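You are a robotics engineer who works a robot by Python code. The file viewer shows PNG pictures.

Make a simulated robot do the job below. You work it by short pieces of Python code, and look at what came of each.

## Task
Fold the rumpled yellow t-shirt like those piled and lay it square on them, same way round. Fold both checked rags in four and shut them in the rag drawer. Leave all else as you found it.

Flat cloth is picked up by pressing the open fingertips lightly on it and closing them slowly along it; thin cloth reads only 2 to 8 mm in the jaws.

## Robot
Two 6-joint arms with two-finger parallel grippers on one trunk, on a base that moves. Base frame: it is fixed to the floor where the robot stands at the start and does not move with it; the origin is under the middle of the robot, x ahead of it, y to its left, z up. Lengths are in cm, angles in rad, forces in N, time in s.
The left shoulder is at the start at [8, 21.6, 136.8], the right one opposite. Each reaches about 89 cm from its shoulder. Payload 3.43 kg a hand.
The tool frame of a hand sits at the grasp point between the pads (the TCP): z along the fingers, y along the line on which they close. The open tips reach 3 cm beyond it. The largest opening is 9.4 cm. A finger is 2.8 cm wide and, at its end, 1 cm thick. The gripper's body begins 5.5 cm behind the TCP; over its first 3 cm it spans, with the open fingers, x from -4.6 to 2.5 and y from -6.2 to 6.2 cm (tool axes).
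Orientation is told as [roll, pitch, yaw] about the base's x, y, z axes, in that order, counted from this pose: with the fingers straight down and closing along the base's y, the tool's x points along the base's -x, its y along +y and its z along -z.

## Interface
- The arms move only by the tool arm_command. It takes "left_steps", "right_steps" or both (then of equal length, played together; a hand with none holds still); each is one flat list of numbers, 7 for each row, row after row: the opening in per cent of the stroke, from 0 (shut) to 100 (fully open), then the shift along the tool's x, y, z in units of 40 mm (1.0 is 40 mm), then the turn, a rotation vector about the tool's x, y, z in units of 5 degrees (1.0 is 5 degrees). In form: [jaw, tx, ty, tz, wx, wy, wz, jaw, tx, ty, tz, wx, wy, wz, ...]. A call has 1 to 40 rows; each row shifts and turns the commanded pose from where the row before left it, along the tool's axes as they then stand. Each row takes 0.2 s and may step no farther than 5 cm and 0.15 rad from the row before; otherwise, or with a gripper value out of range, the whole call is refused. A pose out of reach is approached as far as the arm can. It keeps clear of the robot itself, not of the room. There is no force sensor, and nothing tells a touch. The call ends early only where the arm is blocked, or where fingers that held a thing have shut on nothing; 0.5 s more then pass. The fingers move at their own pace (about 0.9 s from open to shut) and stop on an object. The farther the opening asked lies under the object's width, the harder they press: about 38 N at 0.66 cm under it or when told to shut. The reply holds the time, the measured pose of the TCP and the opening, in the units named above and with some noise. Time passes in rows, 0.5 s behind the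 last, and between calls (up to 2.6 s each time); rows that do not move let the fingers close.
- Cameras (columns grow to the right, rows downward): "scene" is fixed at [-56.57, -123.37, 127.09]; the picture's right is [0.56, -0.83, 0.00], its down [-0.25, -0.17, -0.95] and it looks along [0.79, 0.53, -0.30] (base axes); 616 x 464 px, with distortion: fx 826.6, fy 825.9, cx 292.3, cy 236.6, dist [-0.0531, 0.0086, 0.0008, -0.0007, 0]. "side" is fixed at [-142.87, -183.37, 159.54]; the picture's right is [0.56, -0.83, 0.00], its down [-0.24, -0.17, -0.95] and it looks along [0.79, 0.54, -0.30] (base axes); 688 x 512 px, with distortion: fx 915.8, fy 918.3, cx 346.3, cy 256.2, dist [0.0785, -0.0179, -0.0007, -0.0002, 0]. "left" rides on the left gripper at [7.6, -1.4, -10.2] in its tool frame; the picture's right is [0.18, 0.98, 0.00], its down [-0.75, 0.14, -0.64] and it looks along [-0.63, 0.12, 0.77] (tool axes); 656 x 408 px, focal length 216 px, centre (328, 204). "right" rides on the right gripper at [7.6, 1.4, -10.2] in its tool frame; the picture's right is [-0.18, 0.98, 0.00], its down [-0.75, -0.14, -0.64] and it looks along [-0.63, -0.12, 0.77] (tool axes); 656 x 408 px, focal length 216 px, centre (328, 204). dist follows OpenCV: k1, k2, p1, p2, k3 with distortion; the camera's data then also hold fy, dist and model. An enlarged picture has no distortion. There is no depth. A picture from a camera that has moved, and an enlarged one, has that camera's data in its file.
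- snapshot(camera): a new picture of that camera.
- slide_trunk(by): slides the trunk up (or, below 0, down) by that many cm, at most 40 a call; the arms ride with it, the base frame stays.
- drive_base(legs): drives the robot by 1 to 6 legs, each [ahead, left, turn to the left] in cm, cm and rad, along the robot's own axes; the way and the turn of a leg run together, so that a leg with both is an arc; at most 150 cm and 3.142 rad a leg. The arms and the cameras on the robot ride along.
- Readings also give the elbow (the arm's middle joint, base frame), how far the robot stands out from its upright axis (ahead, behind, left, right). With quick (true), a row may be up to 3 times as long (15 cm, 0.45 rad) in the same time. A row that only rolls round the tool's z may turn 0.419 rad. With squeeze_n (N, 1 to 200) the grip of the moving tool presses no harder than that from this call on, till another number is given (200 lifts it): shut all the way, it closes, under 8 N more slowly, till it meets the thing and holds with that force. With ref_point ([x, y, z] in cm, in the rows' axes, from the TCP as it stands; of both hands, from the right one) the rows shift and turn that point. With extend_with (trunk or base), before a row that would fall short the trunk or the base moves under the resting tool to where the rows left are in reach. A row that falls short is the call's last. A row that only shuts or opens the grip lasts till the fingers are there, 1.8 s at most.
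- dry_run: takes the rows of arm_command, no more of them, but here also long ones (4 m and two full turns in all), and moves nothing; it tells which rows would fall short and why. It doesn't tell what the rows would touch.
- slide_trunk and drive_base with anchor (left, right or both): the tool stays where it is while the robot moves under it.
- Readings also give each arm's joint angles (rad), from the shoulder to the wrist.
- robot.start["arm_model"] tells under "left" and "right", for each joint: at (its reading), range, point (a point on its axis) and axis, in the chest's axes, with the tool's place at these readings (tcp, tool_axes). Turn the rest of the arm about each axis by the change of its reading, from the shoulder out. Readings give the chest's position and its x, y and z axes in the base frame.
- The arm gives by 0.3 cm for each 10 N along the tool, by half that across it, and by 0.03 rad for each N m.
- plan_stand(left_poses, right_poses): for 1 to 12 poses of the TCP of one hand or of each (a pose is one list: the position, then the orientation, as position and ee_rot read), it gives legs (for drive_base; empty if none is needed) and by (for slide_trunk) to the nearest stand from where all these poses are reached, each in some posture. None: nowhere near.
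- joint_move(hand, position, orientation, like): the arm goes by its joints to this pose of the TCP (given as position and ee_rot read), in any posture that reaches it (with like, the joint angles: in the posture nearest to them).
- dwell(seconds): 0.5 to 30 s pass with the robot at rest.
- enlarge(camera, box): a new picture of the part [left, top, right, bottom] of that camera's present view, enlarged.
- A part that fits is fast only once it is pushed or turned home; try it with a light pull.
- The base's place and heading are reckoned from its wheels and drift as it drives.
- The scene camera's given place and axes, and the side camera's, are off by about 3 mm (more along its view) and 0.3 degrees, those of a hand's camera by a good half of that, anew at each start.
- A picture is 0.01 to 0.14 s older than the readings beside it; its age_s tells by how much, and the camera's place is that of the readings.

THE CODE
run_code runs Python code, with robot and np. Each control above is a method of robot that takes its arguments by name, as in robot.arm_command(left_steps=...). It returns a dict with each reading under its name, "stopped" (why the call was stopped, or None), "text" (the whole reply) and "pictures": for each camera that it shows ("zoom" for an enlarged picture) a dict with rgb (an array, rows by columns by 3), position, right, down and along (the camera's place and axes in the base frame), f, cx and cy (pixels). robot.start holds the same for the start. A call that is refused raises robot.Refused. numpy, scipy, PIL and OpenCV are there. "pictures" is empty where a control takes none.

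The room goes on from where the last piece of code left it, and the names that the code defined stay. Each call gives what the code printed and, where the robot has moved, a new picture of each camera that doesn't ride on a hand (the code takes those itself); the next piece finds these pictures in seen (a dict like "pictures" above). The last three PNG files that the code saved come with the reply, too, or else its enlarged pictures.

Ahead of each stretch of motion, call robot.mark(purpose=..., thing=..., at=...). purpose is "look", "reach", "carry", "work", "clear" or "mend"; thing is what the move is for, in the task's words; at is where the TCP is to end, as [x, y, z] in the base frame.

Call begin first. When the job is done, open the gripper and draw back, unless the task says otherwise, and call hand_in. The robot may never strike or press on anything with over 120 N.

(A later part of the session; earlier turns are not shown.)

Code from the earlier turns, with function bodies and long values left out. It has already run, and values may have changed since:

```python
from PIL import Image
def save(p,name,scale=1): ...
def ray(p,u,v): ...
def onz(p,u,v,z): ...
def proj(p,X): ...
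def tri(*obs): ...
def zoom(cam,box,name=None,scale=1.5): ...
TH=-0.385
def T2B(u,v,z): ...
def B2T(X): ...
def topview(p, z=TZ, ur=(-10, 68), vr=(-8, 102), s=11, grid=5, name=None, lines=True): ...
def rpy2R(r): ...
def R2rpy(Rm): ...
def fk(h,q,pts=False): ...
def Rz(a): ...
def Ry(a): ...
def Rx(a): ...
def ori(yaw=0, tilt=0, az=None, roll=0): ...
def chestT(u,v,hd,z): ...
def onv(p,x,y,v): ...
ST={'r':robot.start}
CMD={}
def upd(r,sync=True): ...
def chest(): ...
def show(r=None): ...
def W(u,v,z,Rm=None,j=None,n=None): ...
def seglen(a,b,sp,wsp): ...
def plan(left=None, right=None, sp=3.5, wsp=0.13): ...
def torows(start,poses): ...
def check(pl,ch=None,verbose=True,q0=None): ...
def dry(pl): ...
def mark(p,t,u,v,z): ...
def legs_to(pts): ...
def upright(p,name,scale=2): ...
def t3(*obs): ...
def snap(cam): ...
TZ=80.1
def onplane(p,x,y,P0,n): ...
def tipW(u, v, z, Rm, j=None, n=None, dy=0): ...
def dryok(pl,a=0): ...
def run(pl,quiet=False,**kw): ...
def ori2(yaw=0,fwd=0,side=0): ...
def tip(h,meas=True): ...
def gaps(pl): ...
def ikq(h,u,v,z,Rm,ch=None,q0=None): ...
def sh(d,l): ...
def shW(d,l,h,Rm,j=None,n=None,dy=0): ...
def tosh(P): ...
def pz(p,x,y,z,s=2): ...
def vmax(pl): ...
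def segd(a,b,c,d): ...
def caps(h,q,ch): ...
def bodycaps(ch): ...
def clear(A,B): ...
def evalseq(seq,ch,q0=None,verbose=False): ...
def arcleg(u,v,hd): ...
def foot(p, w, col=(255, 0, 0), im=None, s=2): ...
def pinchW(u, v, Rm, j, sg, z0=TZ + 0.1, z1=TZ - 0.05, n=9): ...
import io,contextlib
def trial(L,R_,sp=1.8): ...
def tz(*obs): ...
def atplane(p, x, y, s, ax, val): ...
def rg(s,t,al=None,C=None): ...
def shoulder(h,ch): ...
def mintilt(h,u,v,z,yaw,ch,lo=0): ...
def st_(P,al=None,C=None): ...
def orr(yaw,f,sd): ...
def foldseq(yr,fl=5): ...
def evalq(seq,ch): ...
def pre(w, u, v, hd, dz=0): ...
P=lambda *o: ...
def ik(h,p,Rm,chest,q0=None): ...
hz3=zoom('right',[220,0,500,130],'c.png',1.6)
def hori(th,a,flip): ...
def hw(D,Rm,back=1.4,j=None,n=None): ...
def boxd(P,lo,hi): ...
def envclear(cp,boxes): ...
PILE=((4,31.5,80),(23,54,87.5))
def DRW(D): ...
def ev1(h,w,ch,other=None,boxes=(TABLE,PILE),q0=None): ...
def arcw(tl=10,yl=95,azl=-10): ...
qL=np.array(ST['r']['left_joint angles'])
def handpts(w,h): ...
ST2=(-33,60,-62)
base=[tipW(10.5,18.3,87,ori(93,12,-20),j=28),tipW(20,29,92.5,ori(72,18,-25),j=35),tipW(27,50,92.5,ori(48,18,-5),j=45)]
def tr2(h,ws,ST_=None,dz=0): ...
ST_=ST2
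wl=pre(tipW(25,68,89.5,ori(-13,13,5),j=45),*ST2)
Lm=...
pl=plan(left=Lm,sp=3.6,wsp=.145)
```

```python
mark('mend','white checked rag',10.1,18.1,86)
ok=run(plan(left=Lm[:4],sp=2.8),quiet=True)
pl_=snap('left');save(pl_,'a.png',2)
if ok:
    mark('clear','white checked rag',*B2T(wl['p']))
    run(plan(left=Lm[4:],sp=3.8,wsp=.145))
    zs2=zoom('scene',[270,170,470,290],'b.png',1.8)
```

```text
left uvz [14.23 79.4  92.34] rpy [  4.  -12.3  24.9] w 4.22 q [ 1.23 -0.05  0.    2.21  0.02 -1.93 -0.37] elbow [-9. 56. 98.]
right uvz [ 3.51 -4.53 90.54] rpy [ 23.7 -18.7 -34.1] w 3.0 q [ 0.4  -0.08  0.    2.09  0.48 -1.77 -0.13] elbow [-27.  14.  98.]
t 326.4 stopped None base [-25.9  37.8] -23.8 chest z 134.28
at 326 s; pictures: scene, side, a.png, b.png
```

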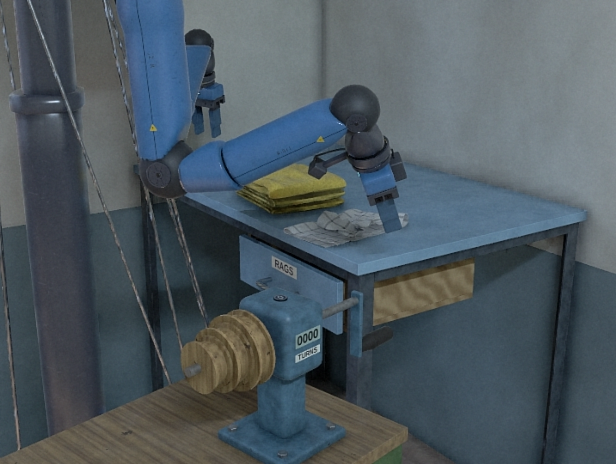

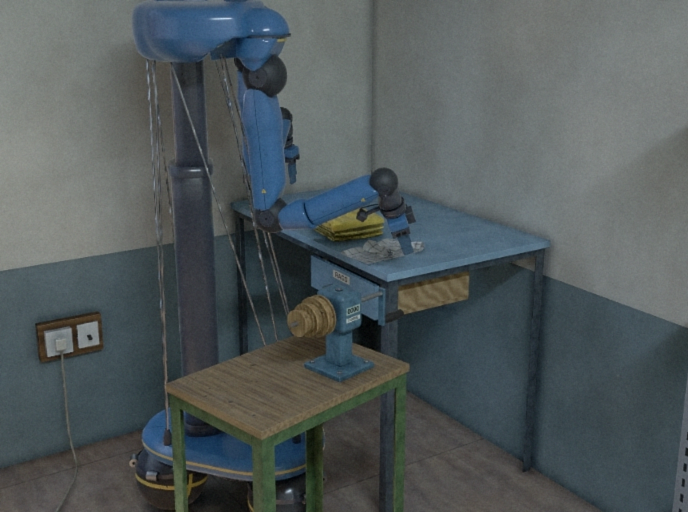

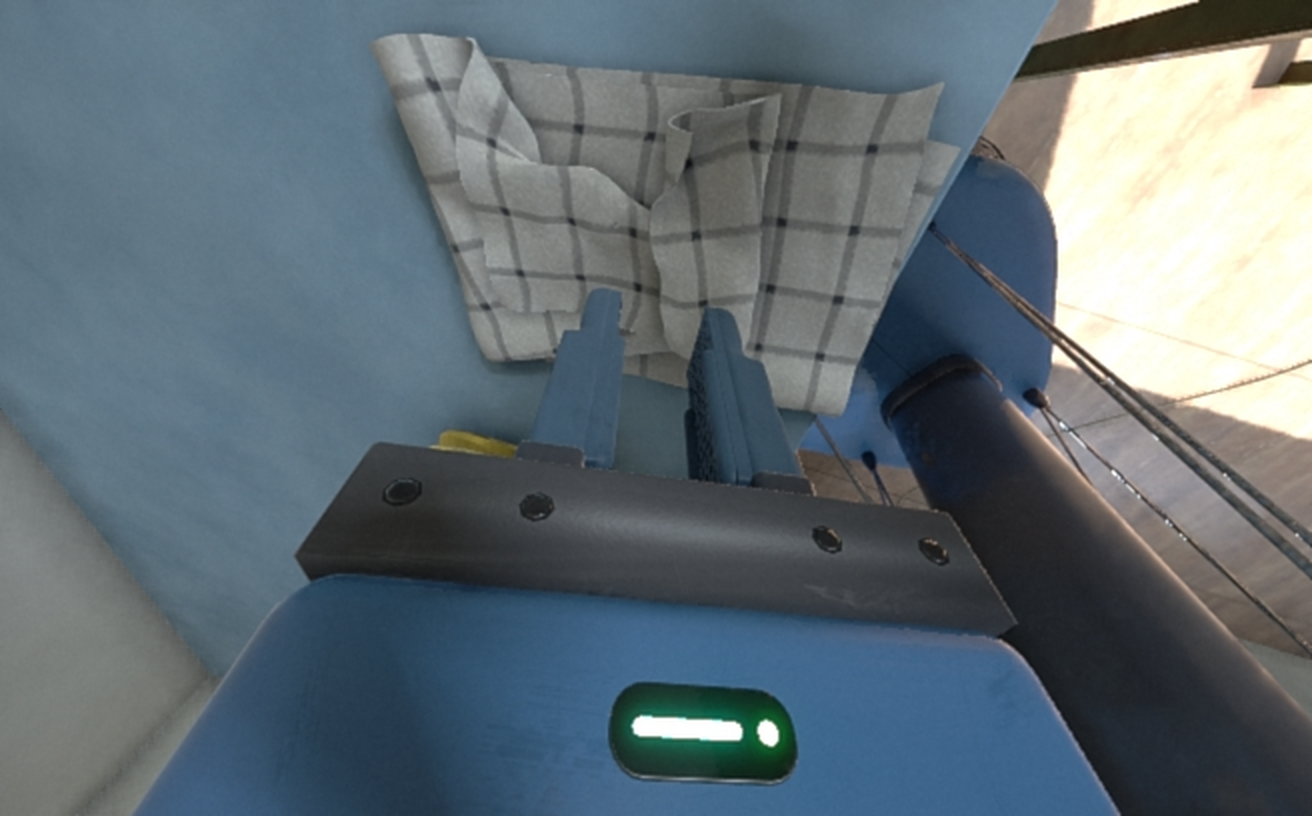

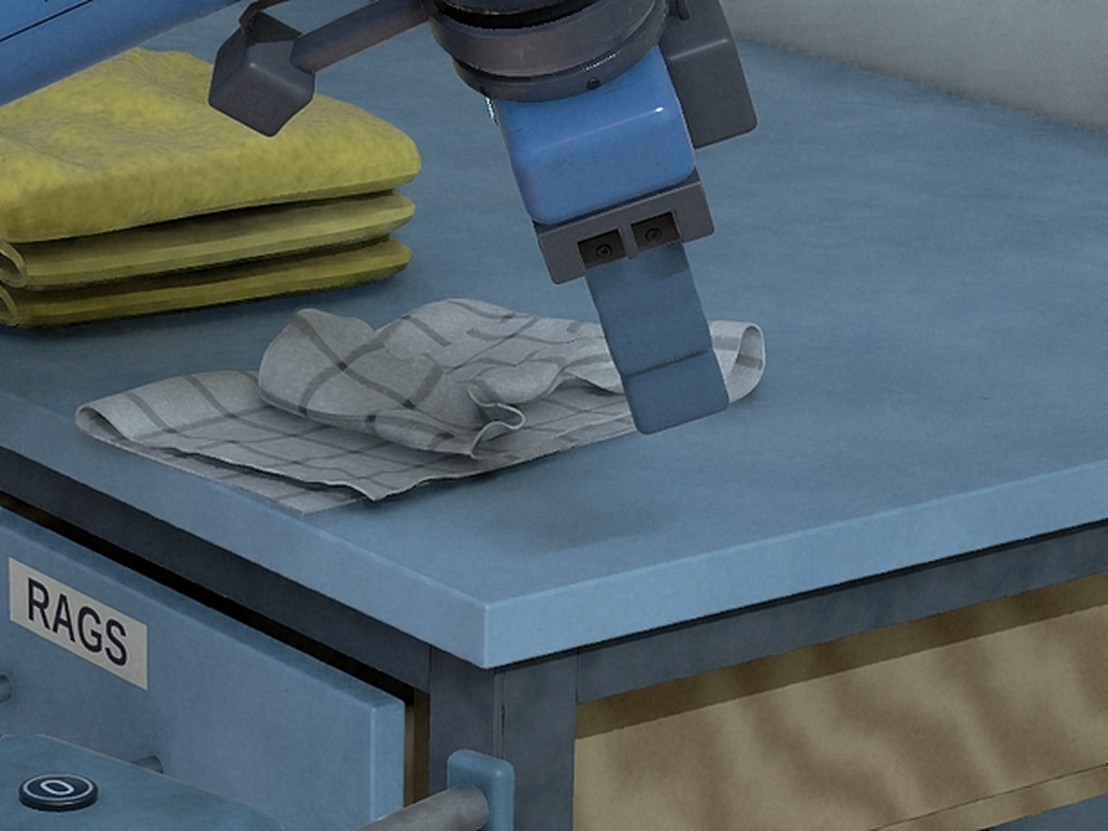

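```python
Rh=hori(42,0,1)
mid=tipW(-24,17,80,ori(-80,42,-5))
t1=tr2('right',[mid,hw(5,Rh),hw(0,Rh),hw(7,Rh),hw(14,Rh),hw(21,Rh),hw(26,Rh),hw(30,Rh)],ST2);print(t1)
t2=tr2('right',[mid,tipW(-15,16,84,ori(-86,45,4)),tipW(3.8,16.5,80.3,ori(-84,45,6)),tipW(0,16,98,ori(-86,45,0)),tipW(-8,15,112,ori(-90,50,-10)),tipW(-20,14,106,ori(-90,40,-30)),tipW(-4,14,84,ori(-90,25,-10)),tipW(-20,14,67.5,ori(-90))],ST2);print(t2)
leg=arcleg(*ST2);print(leg)
if t1[0] and t2[0]:
    mark('reach','rag drawer',-36,10,90)
    r=robot.drive_base(legs=[leg]);upd(r);print(r['stopped']);show()
    pr=snap('right');save(pr,'a.png',2);pl_=snap('left');save(pl_,'b.png',2)
```

```text
(False, "DRY: right hand would fall short: row 8 (row 8: the arm would meet the robot's body; short by 0.5 cm and 0.0 rad; the last pose is in reach with the t")
(True, '')
[-20.724453433691966, 11.674649561527495, -0.6661041362364842]
at 326 s; pictures: scene, side
```

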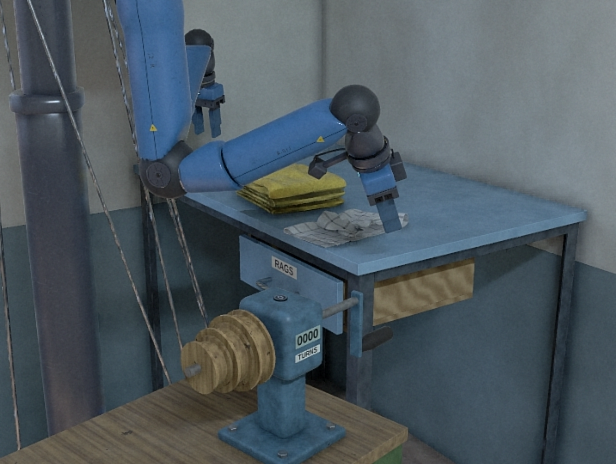

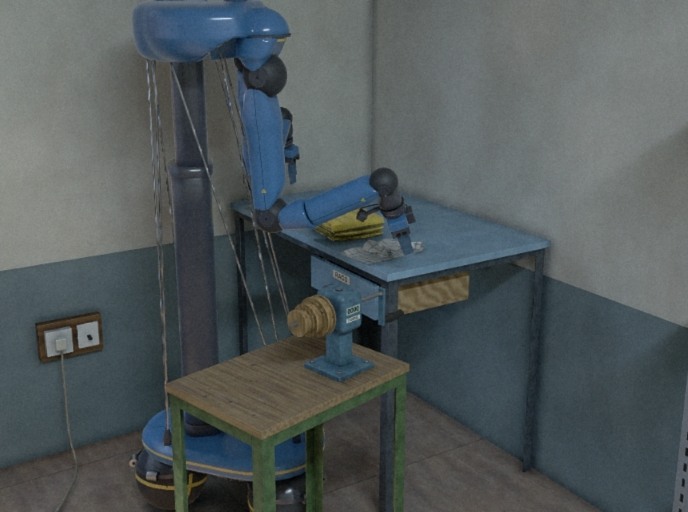

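```python
ST2=(-33.5,60.5,-64)
s1=[mid,hw(5,Rh),hw(0,Rh),hw(7,Rh),hw(14,Rh),hw(21,Rh),hw(26,Rh),hw(30,Rh)]
s2=[mid,tipW(-15,16,84,ori(-86,45,4)),tipW(3.8,16.5,80.3,ori(-84,45,6)),tipW(0,16,98,ori(-86,45,0)),tipW(-8,15,112,ori(-90,50,-10)),tipW(-20,14,106,ori(-90,40,-30)),tipW(-4,14,84,ori(-90,25,-10)),tipW(-20,14,67.5,ori(-90))]
t1=tr2('right',s1,ST2);t2=tr2('right',s2,ST2);t3=tr2('left',[tipW(21,74,80.1,ori(-13,5,-103))],ST2);print(t1,t2,t3)
leg=arcleg(*ST2);print(leg)
if t1[0] and t2[0] and t3[0]:
    mark('reach','rag drawer',-36,10,90)
    r=robot.drive_base(legs=[leg]);upd(r);print(r['stopped']);show()
    pr=snap('right');save(pr,'a.png',2);pl_=snap('left');save(pl_,'b.png',2)
```

```text
(True, '') (True, '') (True, '')
[-21.688691464471958, 11.347506782689702, -0.7010107212763709]
None
left uvz [23.98 66.58 92.33] rpy [  4.  -12.4 -15.1] w 4.22 q [ 1.23 -0.05  0.    2.21  0.02 -1.93 -0.37] elbow [-9. 63. 98.]
right uvz [-38.19   9.21  90.61] rpy [ 23.8 -18.9 -74.3] w 3.0 q [ 0.4  -0.08  0.    2.1   0.49 -1.77 -0.13] elbow [-49.  43.  98.]
t 329.2 stopped None base [-33.9  60.5] -64.1 chest z 134.28
at 329 s; pictures: scene, side, a.png, b.png
```

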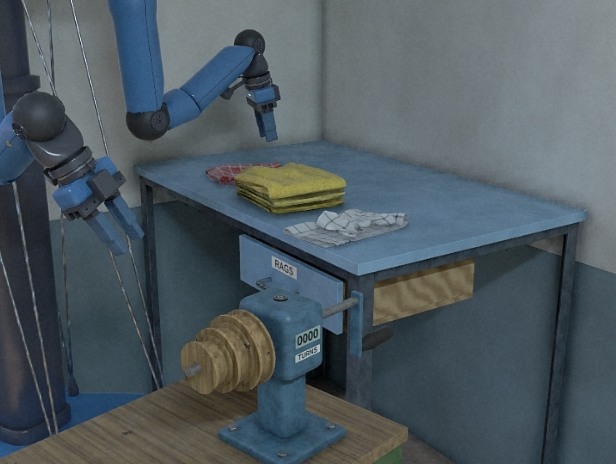

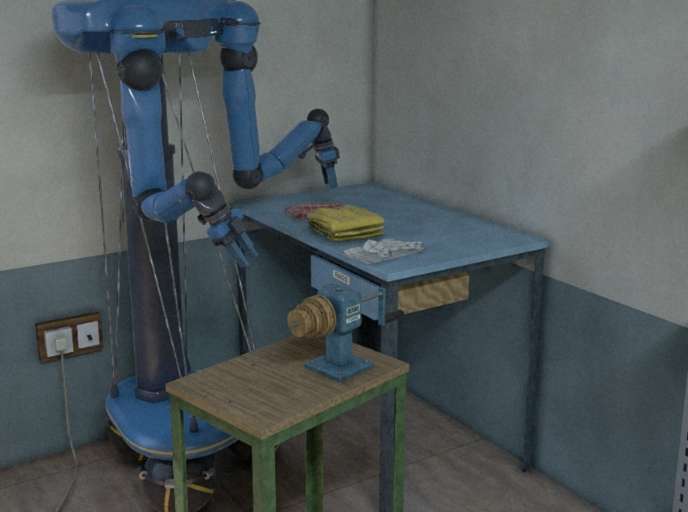

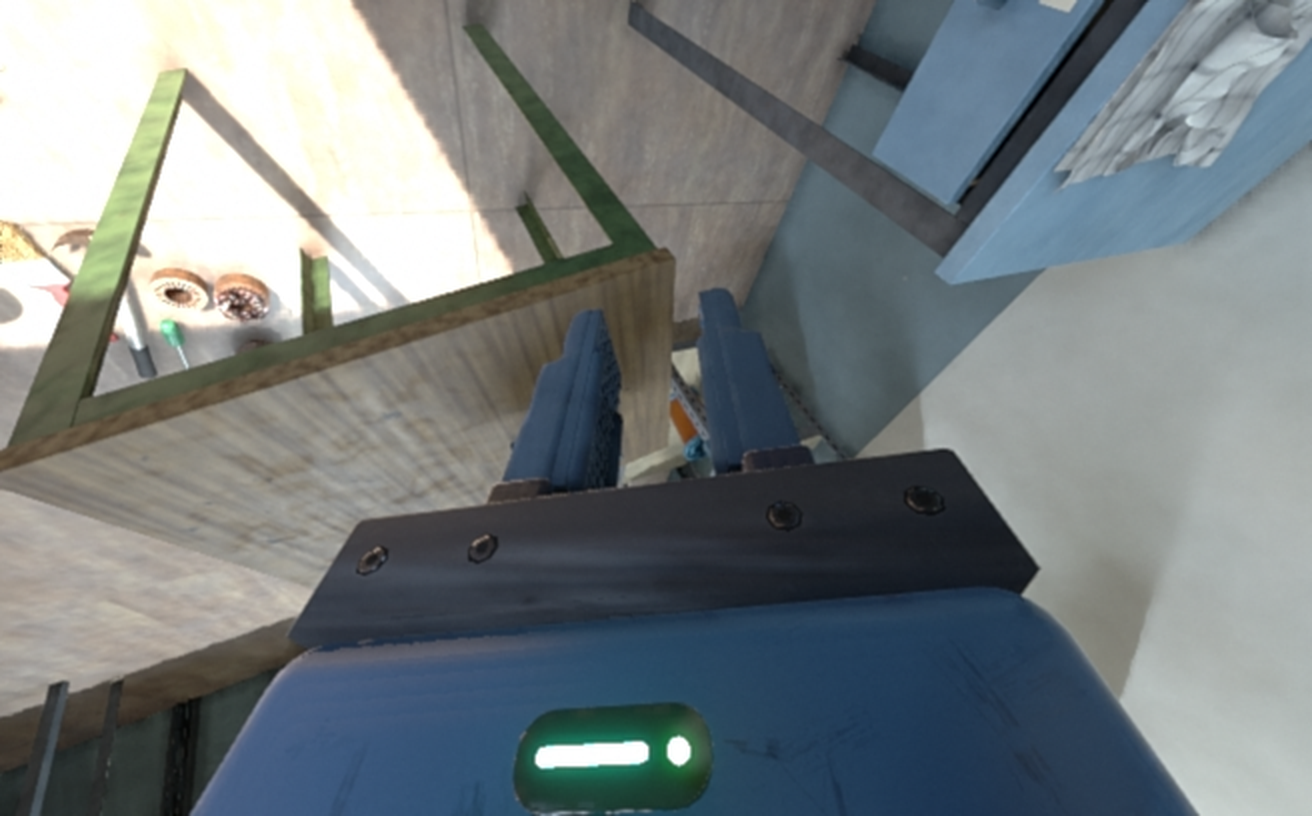

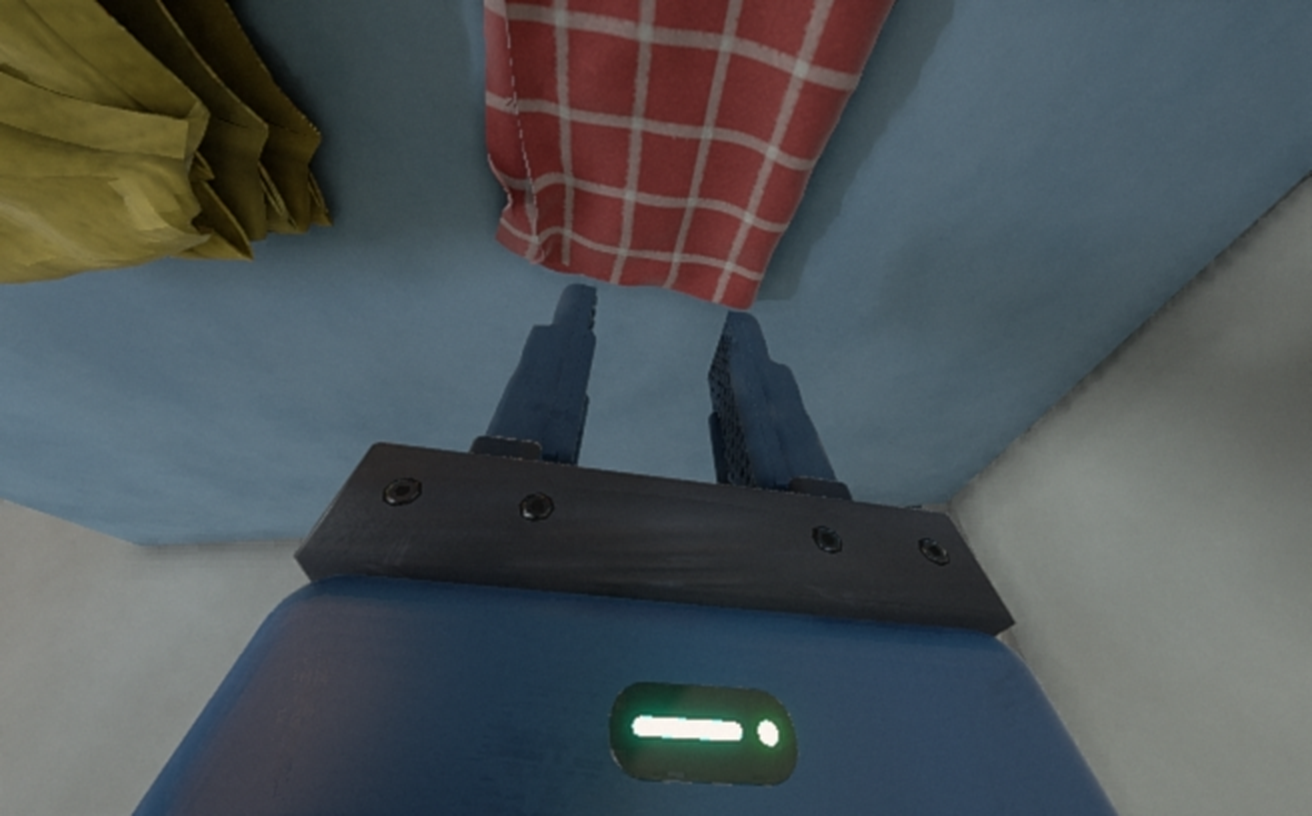

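```python
print('table corner',pz(pr,954,284,80.1),'drawer corner',atplane(pr,953,205,2,2,75.1))
prA=pr
w1=hw(6,Rh,back=3.4,j=32)
mark('reach','rag drawer',*B2T(hw(0,Rh)['p']))
pl=plan(right=[tipW(-22,18,78,ori(-86,44,-6),j=32),w1],sp=3.8,wsp=.145)
if check(pl) and run(pl):
    pr=snap('right');save(pr,'a.png',2)
    zs=zoom('scene',[170,200,330,320],'b.png',1.8)
```

```text
table corner [ 1.9  0.3 80.1] drawer corner [ 2.   5.4 75.1]
right 11 rows; bad [] .. [] maxjump 0.13 qmin [-0.38 -0.24  1.3   0.51 -1.69 -0.06] qmax [ 0.35 -0.05  2.07  0.82 -0.75  0.36] elbow zmin 98.0 umin -52.0
left uvz [24.03 66.47 92.31] rpy [  4.  -12.3 -15.2] w 4.22 q [ 1.23 -0.05  0.    2.21  0.02 -1.93 -0.37] elbow [-9. 63. 98.]
right uvz [-11.32  23.11  70.73] rpy [ 47.8   0.  -90. ] w 3.0 q [-0.38 -0.05  0.    1.3   0.82 -0.75  0.36] elbow [-48.  43.  98.]
t 331.8 stopped None base [-33.9  60.4] -64.1 chest z 134.28
at 332 s; pictures: scene, side, a.png, b.png
```

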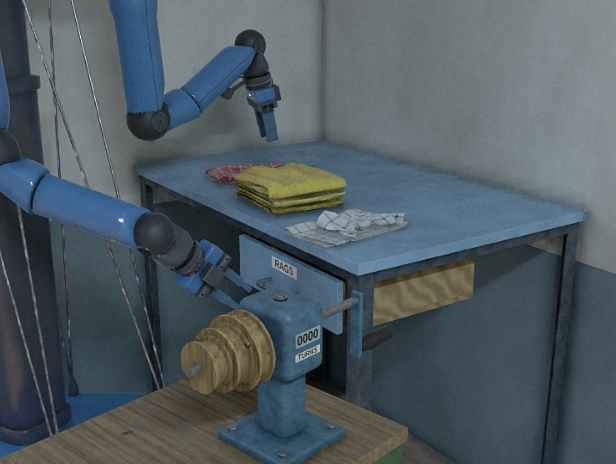

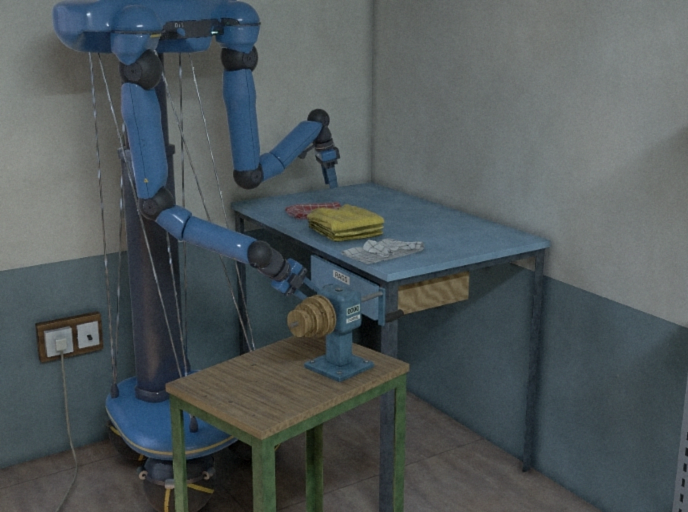

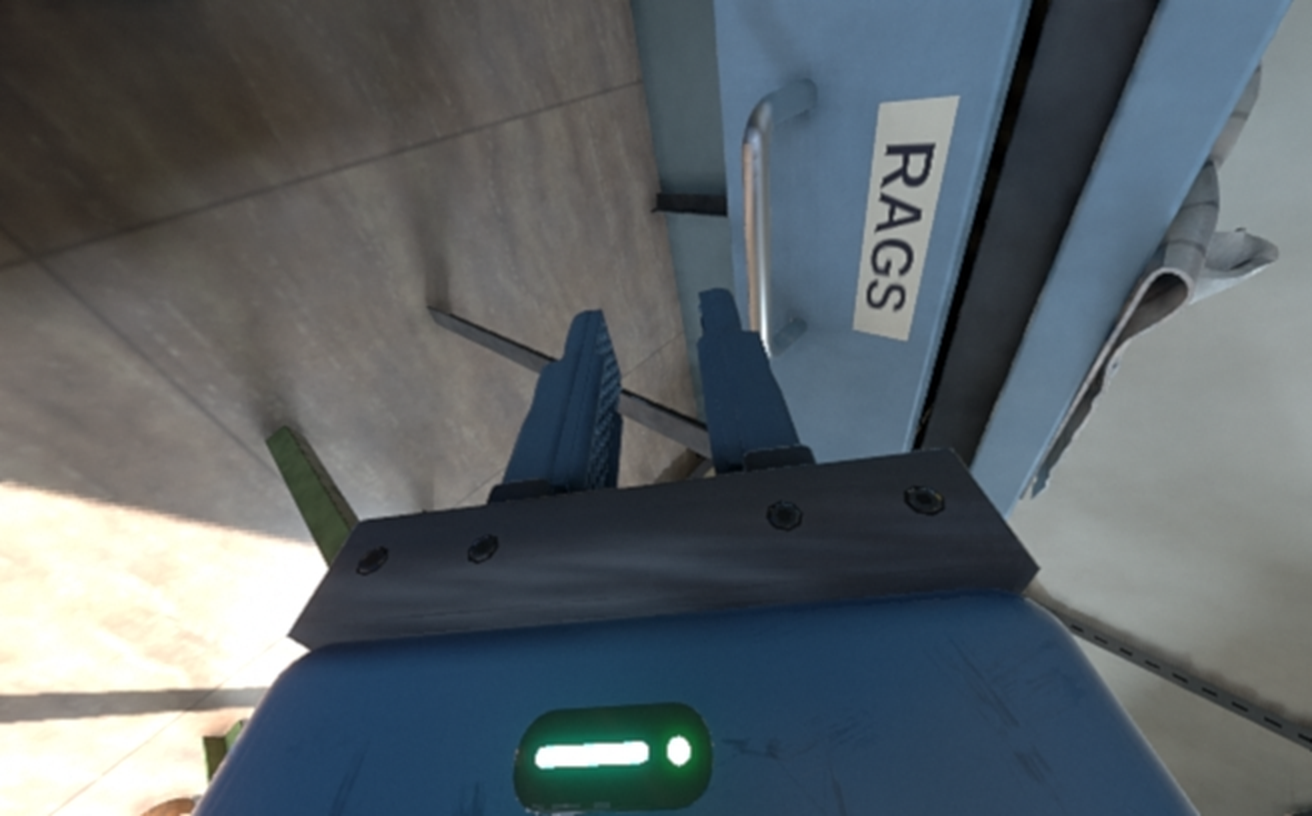

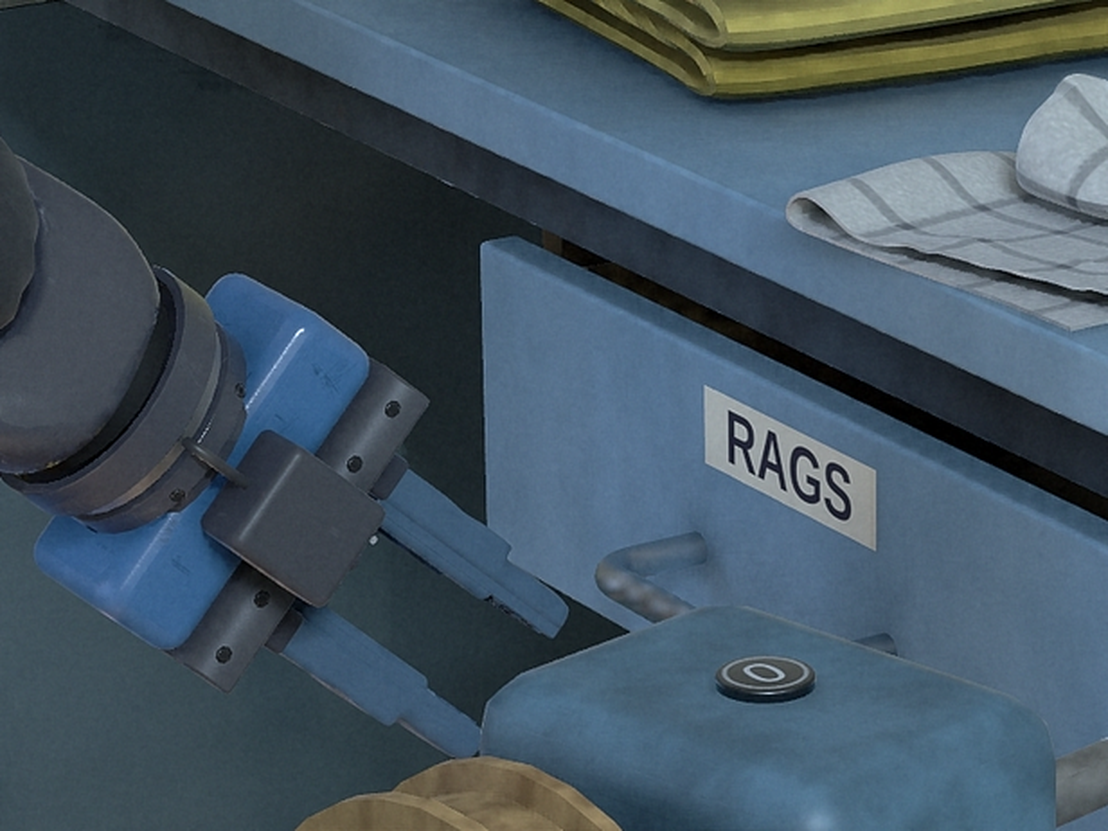

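```python
from scipy.optimize import least_squares
prB=pr
lab=[atplane(zs,x,y,1.8,0,-0.1) for x,y in[(704,386),(877,470),(877,550),(706,463),(703,548),(481,244)]];print(lab)
lab2=[atplane(hz3,x,y,1.6,0,0.6) for x,y in[(1015,212),(672,245),(635,237),(945,207)]];print(lab2)
# free label, shared drift
def res(x):
    du,dv,dy,v0,v1,z0,z1,hz,hv0,hv1,hu=x
    def mv(P): 
        P=np.array(P,float);c=np.array([0,23,0]);Q=Rz(dy)@(P-c)+c+[du,dv,0];return T2B(*Q)
    L=[(.6,v1,z1),(.6,v0,z1),(.6,v0,z0),(.6,v1,z0)];o=[]
    for P,q in zip(L,[(960,96),(906,341),(852,330),(879,102)]): o+=list(proj(prB,mv(P)[None])[0]*2-q)
    for P,q in zip([(.6,hv1,hz),(.6,hv0,hz)],[(808,95),(800,326)]): o+=list((proj(prB,mv(P)[None])[0]*2-q)*.5)
    for P,q in zip([(.7,-.5,80.1),(.6,5.5,75.1),(.6,5.5,64.7),L[2]],[(954,284),(953,205),(872,155),(1070,12)]): o+=list((proj(prA,mv(P)[None])[0]*2-q)*.7)
    for P,q in zip(L,[(1015,212),(672,245),(635,237),(945,207)]): o+=list((proj(hz3,T2B(*P)[None])[0]*1.6-q)*.25)
    for P,q in zip([(.6,hv1,hz),(.6,hv0,hz)],[(887,200),(567,230)]): o+=list((proj(hz3,T2B(*P)[None])[0]*1.6-q)*.2)
    def lined(p,A,B,q,s):
        a,b=proj(p,np.array([A,B]))*s;n=np.array([-(b-a)[1],(b-a)[0]]);return (np.array(q)-a)@n/np.linalg.norm(n)
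    for q in[(754,170),(759,290)]: o.append(lined(prB,mv((hu,19,hz)),mv((hu,28,hz)),q,2))
    for q in[(640,57),(860,46)]: o.append(.3*lined(hz3,T2B(hu,19,hz),T2B(hu,28,hz),q,1.6))
    for q in[(1027,0),(908,450)]: o.append(.5*lined(prB,mv((.6,10,75.1)),mv((.6,30,75.1)),q,2))
    for q in[(1290,0),(1035,475)]: o.append(.5*lined(prB,mv((.7,10,80.0)),mv((.7,30,80.0)),q,2))
    o+=[(z1-z0-(lab[0][2]-lab[3][2]))*10,dy*100]
    return np.array(o)
s=least_squares(res,[1,.5,0,19,28,71,74,68.5,18.5,28.3,-2.8]);print(s.x.round(2),np.degrees(s.x[2]),np.abs(s.fun).max().round(1),s.fun.round(0))
```

```text
[array([-0.1, 27.7, 73.6]), array([-0.1, 18.7, 73.6]), array([-0.1, 18.7, 71.3]), array([-0.1, 27.6, 71.2]), array([-0.1, 27.8, 68.5]), array([-0.1, 40.5, 74.6])]
[array([ 0.6, 27.1, 74.7]), array([ 0.6, 18.2, 74.6]), array([ 0.6, 18.3, 72.6]), array([ 0.6, 27. , 72.5])]
[ 6.000e-02  2.700e-01  3.000e-02  1.846e+01  2.756e+01  7.197e+01
  7.427e+01  6.900e+01  1.794e+01  2.806e+01 -2.880e+00] 1.8506039642343022 20.2 [ -1.  -0.   2.  -2.   5.  -2.   3.   1.  -3.  -0.  -0.  -1.  -4.   3.
  -1.  -3.   1.  -3. -20.  -5.   1.  -1.   1.  -1.  -1.  -1.   0.  -1.
  -1.  -1.  -1.  -1.  -0.  -2.   1.   1.   7.   3.   6.   6.  -1.   3.]
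at 332 s; pictures: none, as the robot has not moved
```

```python
def fing(p,h,s,name,w=None):
    r=ST['r'];w=w or dict(p=np.array(r[h+'_position']),R=rpy2R(r[h+'_ee_rot']),j=r[h+'_width']/.094)
    im=foot(p,w,s=s);Image.fromarray(im).save(name)
zL=zoom('scene',[240,100,300,150]);fing(zL,'left',1.5,'a.png')
zR=zoom('scene',[205,265,275,320]);fing(zR,'right',1.5,'b.png')
print(B2T(zL['position']).round(1),(Rz(-TH)@zL['right']).round(2),(Rz(-TH)@zL['along']).round(2),zL['f'],zR['f'])
pl_=snap('left')
topview(pl_,TZ,(8,70),(30,104),14,2,'c.png')
```

```text
[ -84.6 -105.8  127.1] [ 0.83 -0.56  0.  ] [ 0.53  0.79 -0.3 ] 7605.0 6927.6
at 332 s; pictures: a.png, b.png, c.png
```

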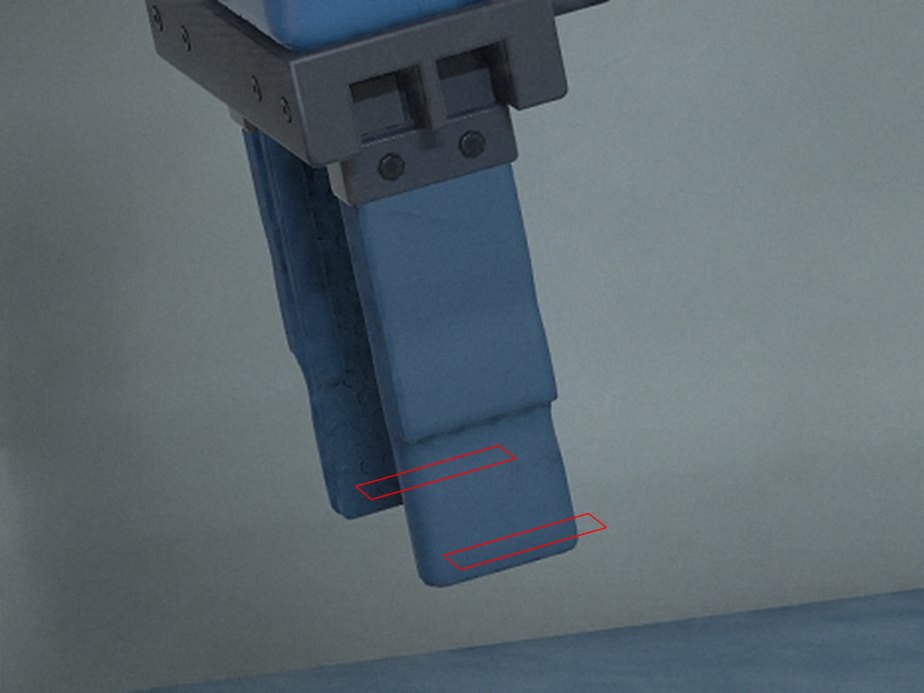

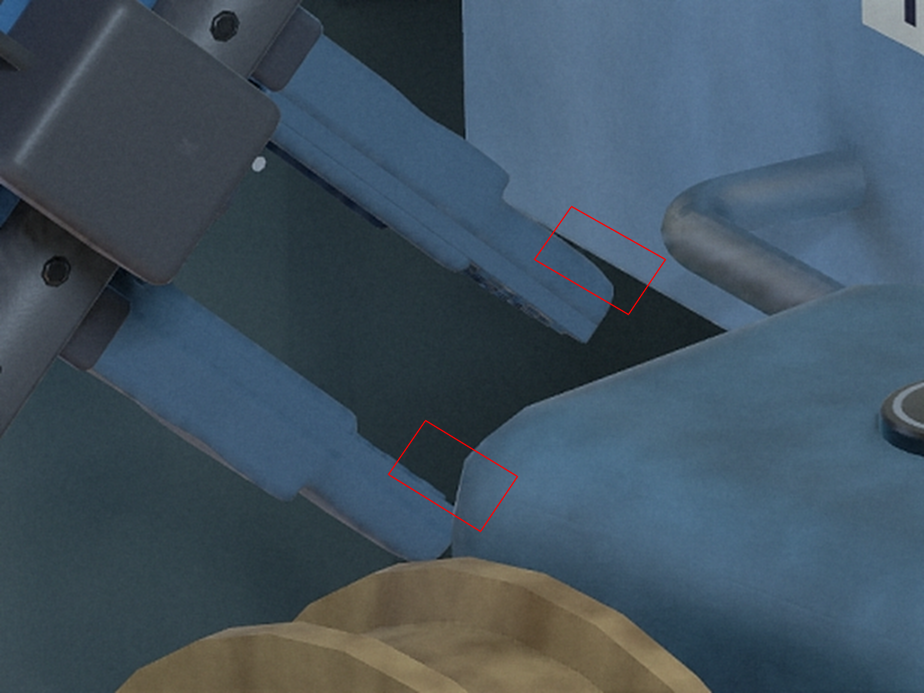

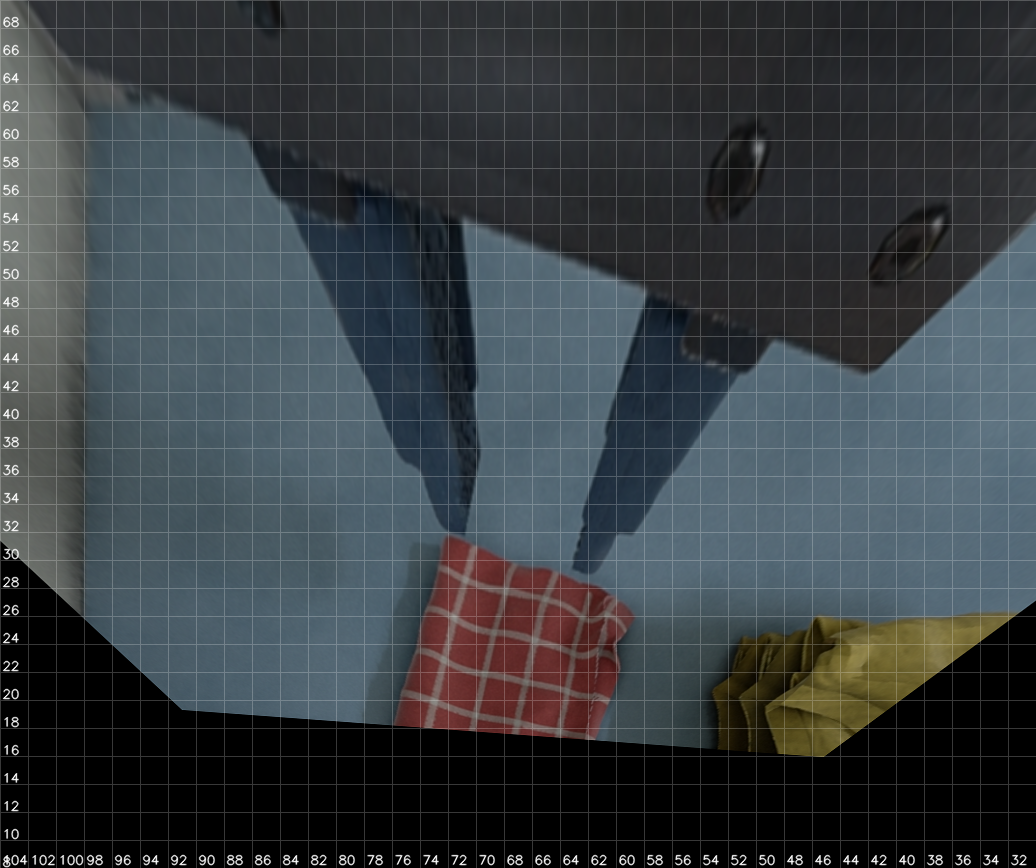

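```python
def res2(x):
    o=res(np.r_[x[:2],0,x[2:]]);o[18:20]=0;o[12:18]*=.3;return o
s=least_squares(res2,[.5,.3,18.5,27.5,72,74.3,69,18,28,-2.8]);print(s.x.round(2),s.fun.round(0))
du,dv=s.x[:2];HB=np.array([s.x[9]+du,(s.x[7]+s.x[8])/2+dv,s.x[6]]);print(HB,'face u',.6+du)
w0=hw(0,Rh,back=1.6,j=26)
for sg in(1,-1): print(B2T(w0['p']+Rh@np.array([0,sg*(26*.047+1),3])).round(2))
print(handpts(w0,'right').max(0).round(1))
im=foot(prB,w0);Image.fromarray(im[0:500,450:1150]).resize((1400,1000),Image.LANCZOS).save('a.png')
```

```text
[ 0.16  0.17 18.47 27.64 71.79 74.22 68.91 18.04 28.15 -2.89] [-1. -1.  0.  0.  0. -1.  0.  1. -2. -0. -1. -1. -2.  1. -1. -0. -0. -1.
  0.  0.  1. -1.  1. -1. -2. -1. -0. -1. -1. -1. -1. -1. -1. -1.  1.  1.
  6.  3.  6.  6.  0.  0.]
[-2.72707723 23.25950383 68.90840692] face u 0.7601112386970992
[-0.2  23.26 69.62]
[-3.17 23.26 66.32]
[-3.9 32.8 82. ]
at 332 s; pictures: a.png
```

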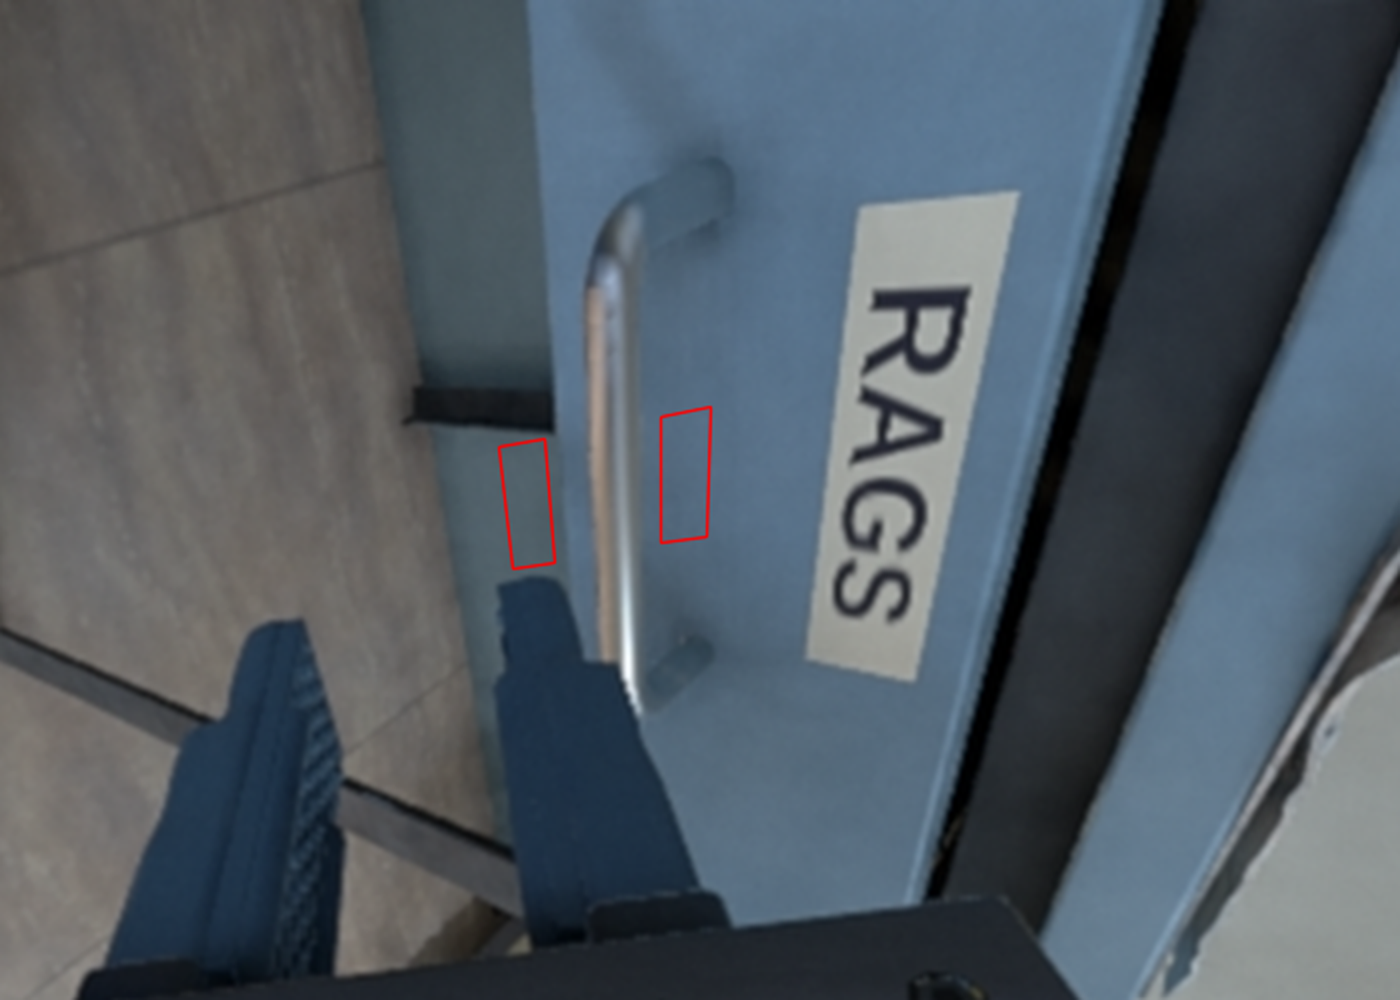

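```python
BK=1.3
pl=plan(right=[hw(.6,Rh,back=4.2,j=28),hw(0,Rh,back=BK,j=26,n=3),dict(p=None,R=None,j=26,n=1),dict(p=None,R=None,j=0,n=1),dict(p=None,R=None,j=0,n=1)],sp=2.5)
if check(pl) and run(pl):
    w=ST['r']['right_width']
    if .6<w<1.8:
        mark('work','rag drawer',*B2T(hw(24,Rh,back=BK)['p']))
        run(plan(right=[hw(1,Rh,back=BK,j=0,n=2),hw(4,Rh,back=BK,j=0,n=3)],sp=2))
    pr=snap('right');save(pr,'a.png',2)
```

```text
right 8 rows; bad [] .. [] maxjump 0.07 qmin [-0.52 -0.01  1.04  0.76 -0.72  0.42] qmax [-0.43  0.14  1.27  0.82 -0.6   0.48] elbow zmin 98.0 umin -47.0
left uvz [23.97 66.48 92.35] rpy [  4.  -12.4 -15.2] w 4.22 q [ 1.23 -0.05  0.    2.21  0.02 -1.93 -0.37] elbow [-9. 63. 98.]
right uvz [-3.74 23.2  69.76] rpy [ 47.8  -0.2 -89.7] w 0.96 q [-0.52  0.14  0.    1.04  0.82 -0.61  0.42] elbow [-42.  39.  99.]
t 334.4 stopped None base [-33.9  60.4] -64.1 chest z 134.28
right off cmd by [ 0.47 -0.05 -0.02]
left uvz [24.03 66.49 92.31] rpy [  4.  -12.3 -15.1] w 4.22 q [ 1.23 -0.05  0.    2.21  0.02 -1.93 -0.37] elbow [-9. 63. 98.]
right uvz [-7.22 23.21 69.76] rpy [ 48.   -0.2 -89.6] w 0.96 q [-0.46  0.05  0.    1.15  0.83 -0.66  0.38] elbow [-45.  40.  98.]
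t 335.9 stopped None base [-33.9  60.4] -64.1 chest z 134.28
at 336 s; pictures: scene, side, a.png
```

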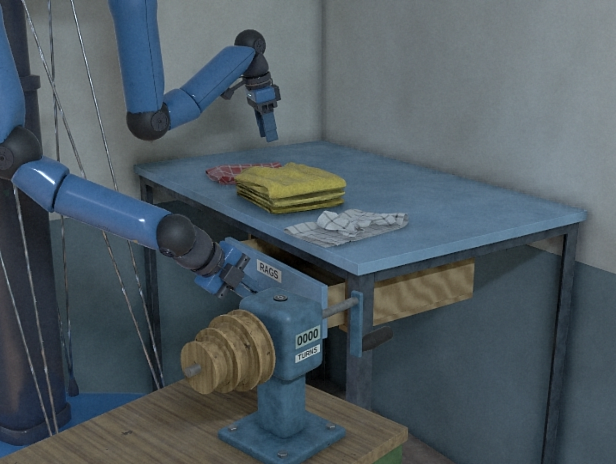

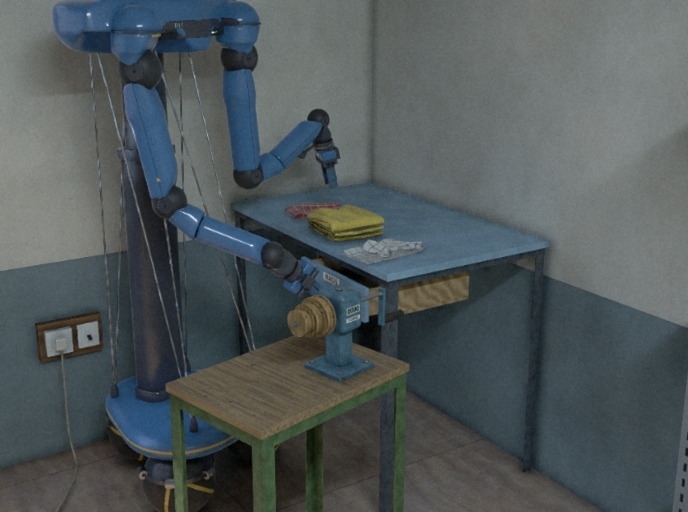

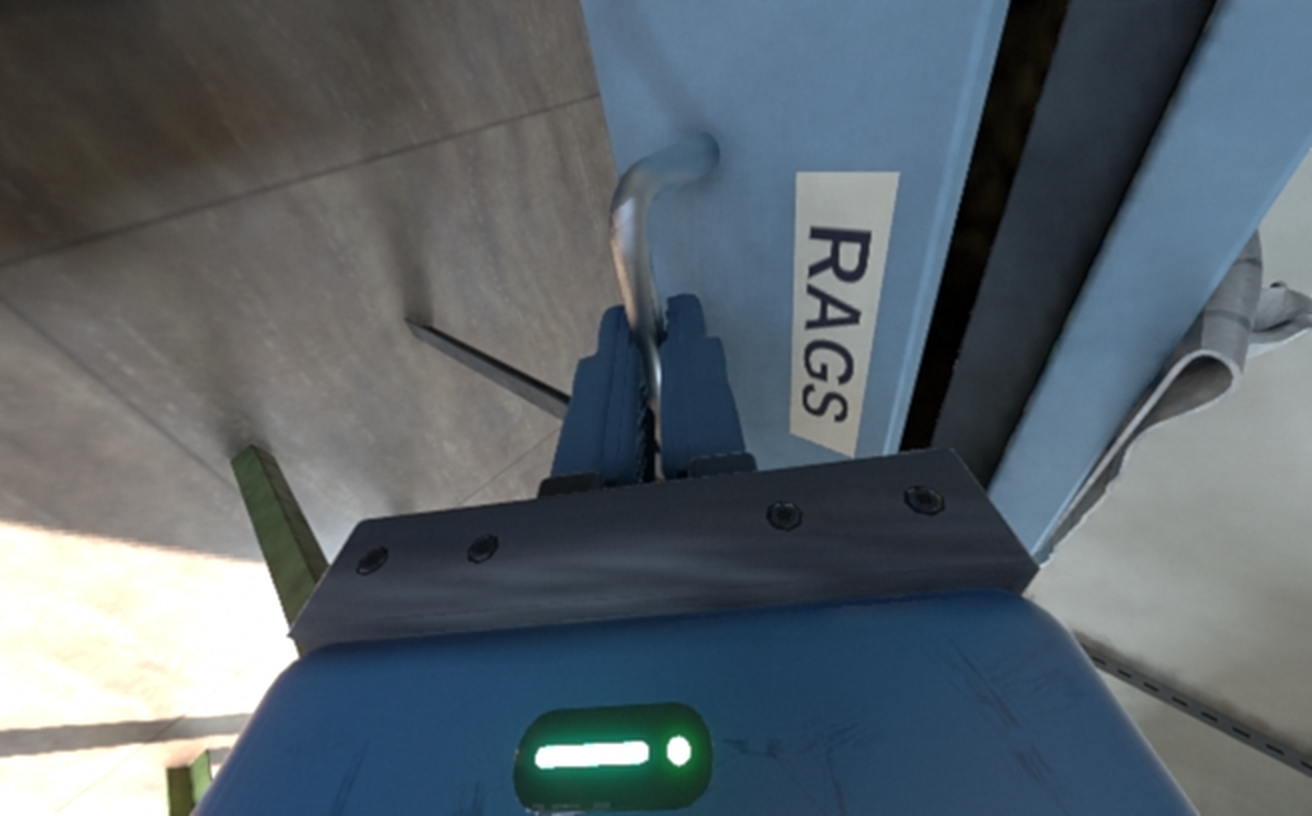

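```python
def lag(): return (Rz(-TH)@(np.array(ST['r']['right_position'])-CMD['right'][0])).round(2)
ok=run(plan(right=[hw(17,Rh,back=BK,j=0,n=7),hw(20,Rh,back=BK,j=0,n=3)],sp=2.2),quiet=True);print(lag());Dn=20
while ok and lag()[0]<.8 and Dn<23.9:
    Dn+=2;ok=run(plan(right=[hw(Dn,Rh,back=BK,j=0,n=3)]),quiet=True);print(Dn,lag(),ST['r']['right_width'])
show()
pr=snap('right');save(pr,'a.png',2)
zs=zoom('scene',[120,200,400,400],'b.png',1.8)
zd=zoom('side',[200,220,440,380],'c.png',1.6)
```

```text
right off cmd by [ 0.4  -0.04 -0.03]
[ 0.4  -0.04 -0.03]
right off cmd by [ 0.43 -0.04 -0.03]
22 [ 0.43 -0.04 -0.03] 0.96
right off cmd by [ 0.37 -0.03 -0.03]
24 [ 0.37 -0.03 -0.03] 0.96
left uvz [24.05 66.54 92.29] rpy [  4.  -12.3 -15.1] w 4.22 q [ 1.23 -0.05  0.    2.21  0.02 -1.93 -0.37] elbow [-9. 63. 98.]
right uvz [-27.32  23.23  69.75] rpy [ 48.1   0.1 -89.3] w 0.96 q [ 0.14 -0.28  0.    1.47  0.92 -1.1  -0.09] elbow [-51.  50.  98.]
t 340.3 stopped None base [-33.9  60.4] -64.1 chest z 134.28
at 340 s; pictures: scene, side, a.png, b.png, c.png
```

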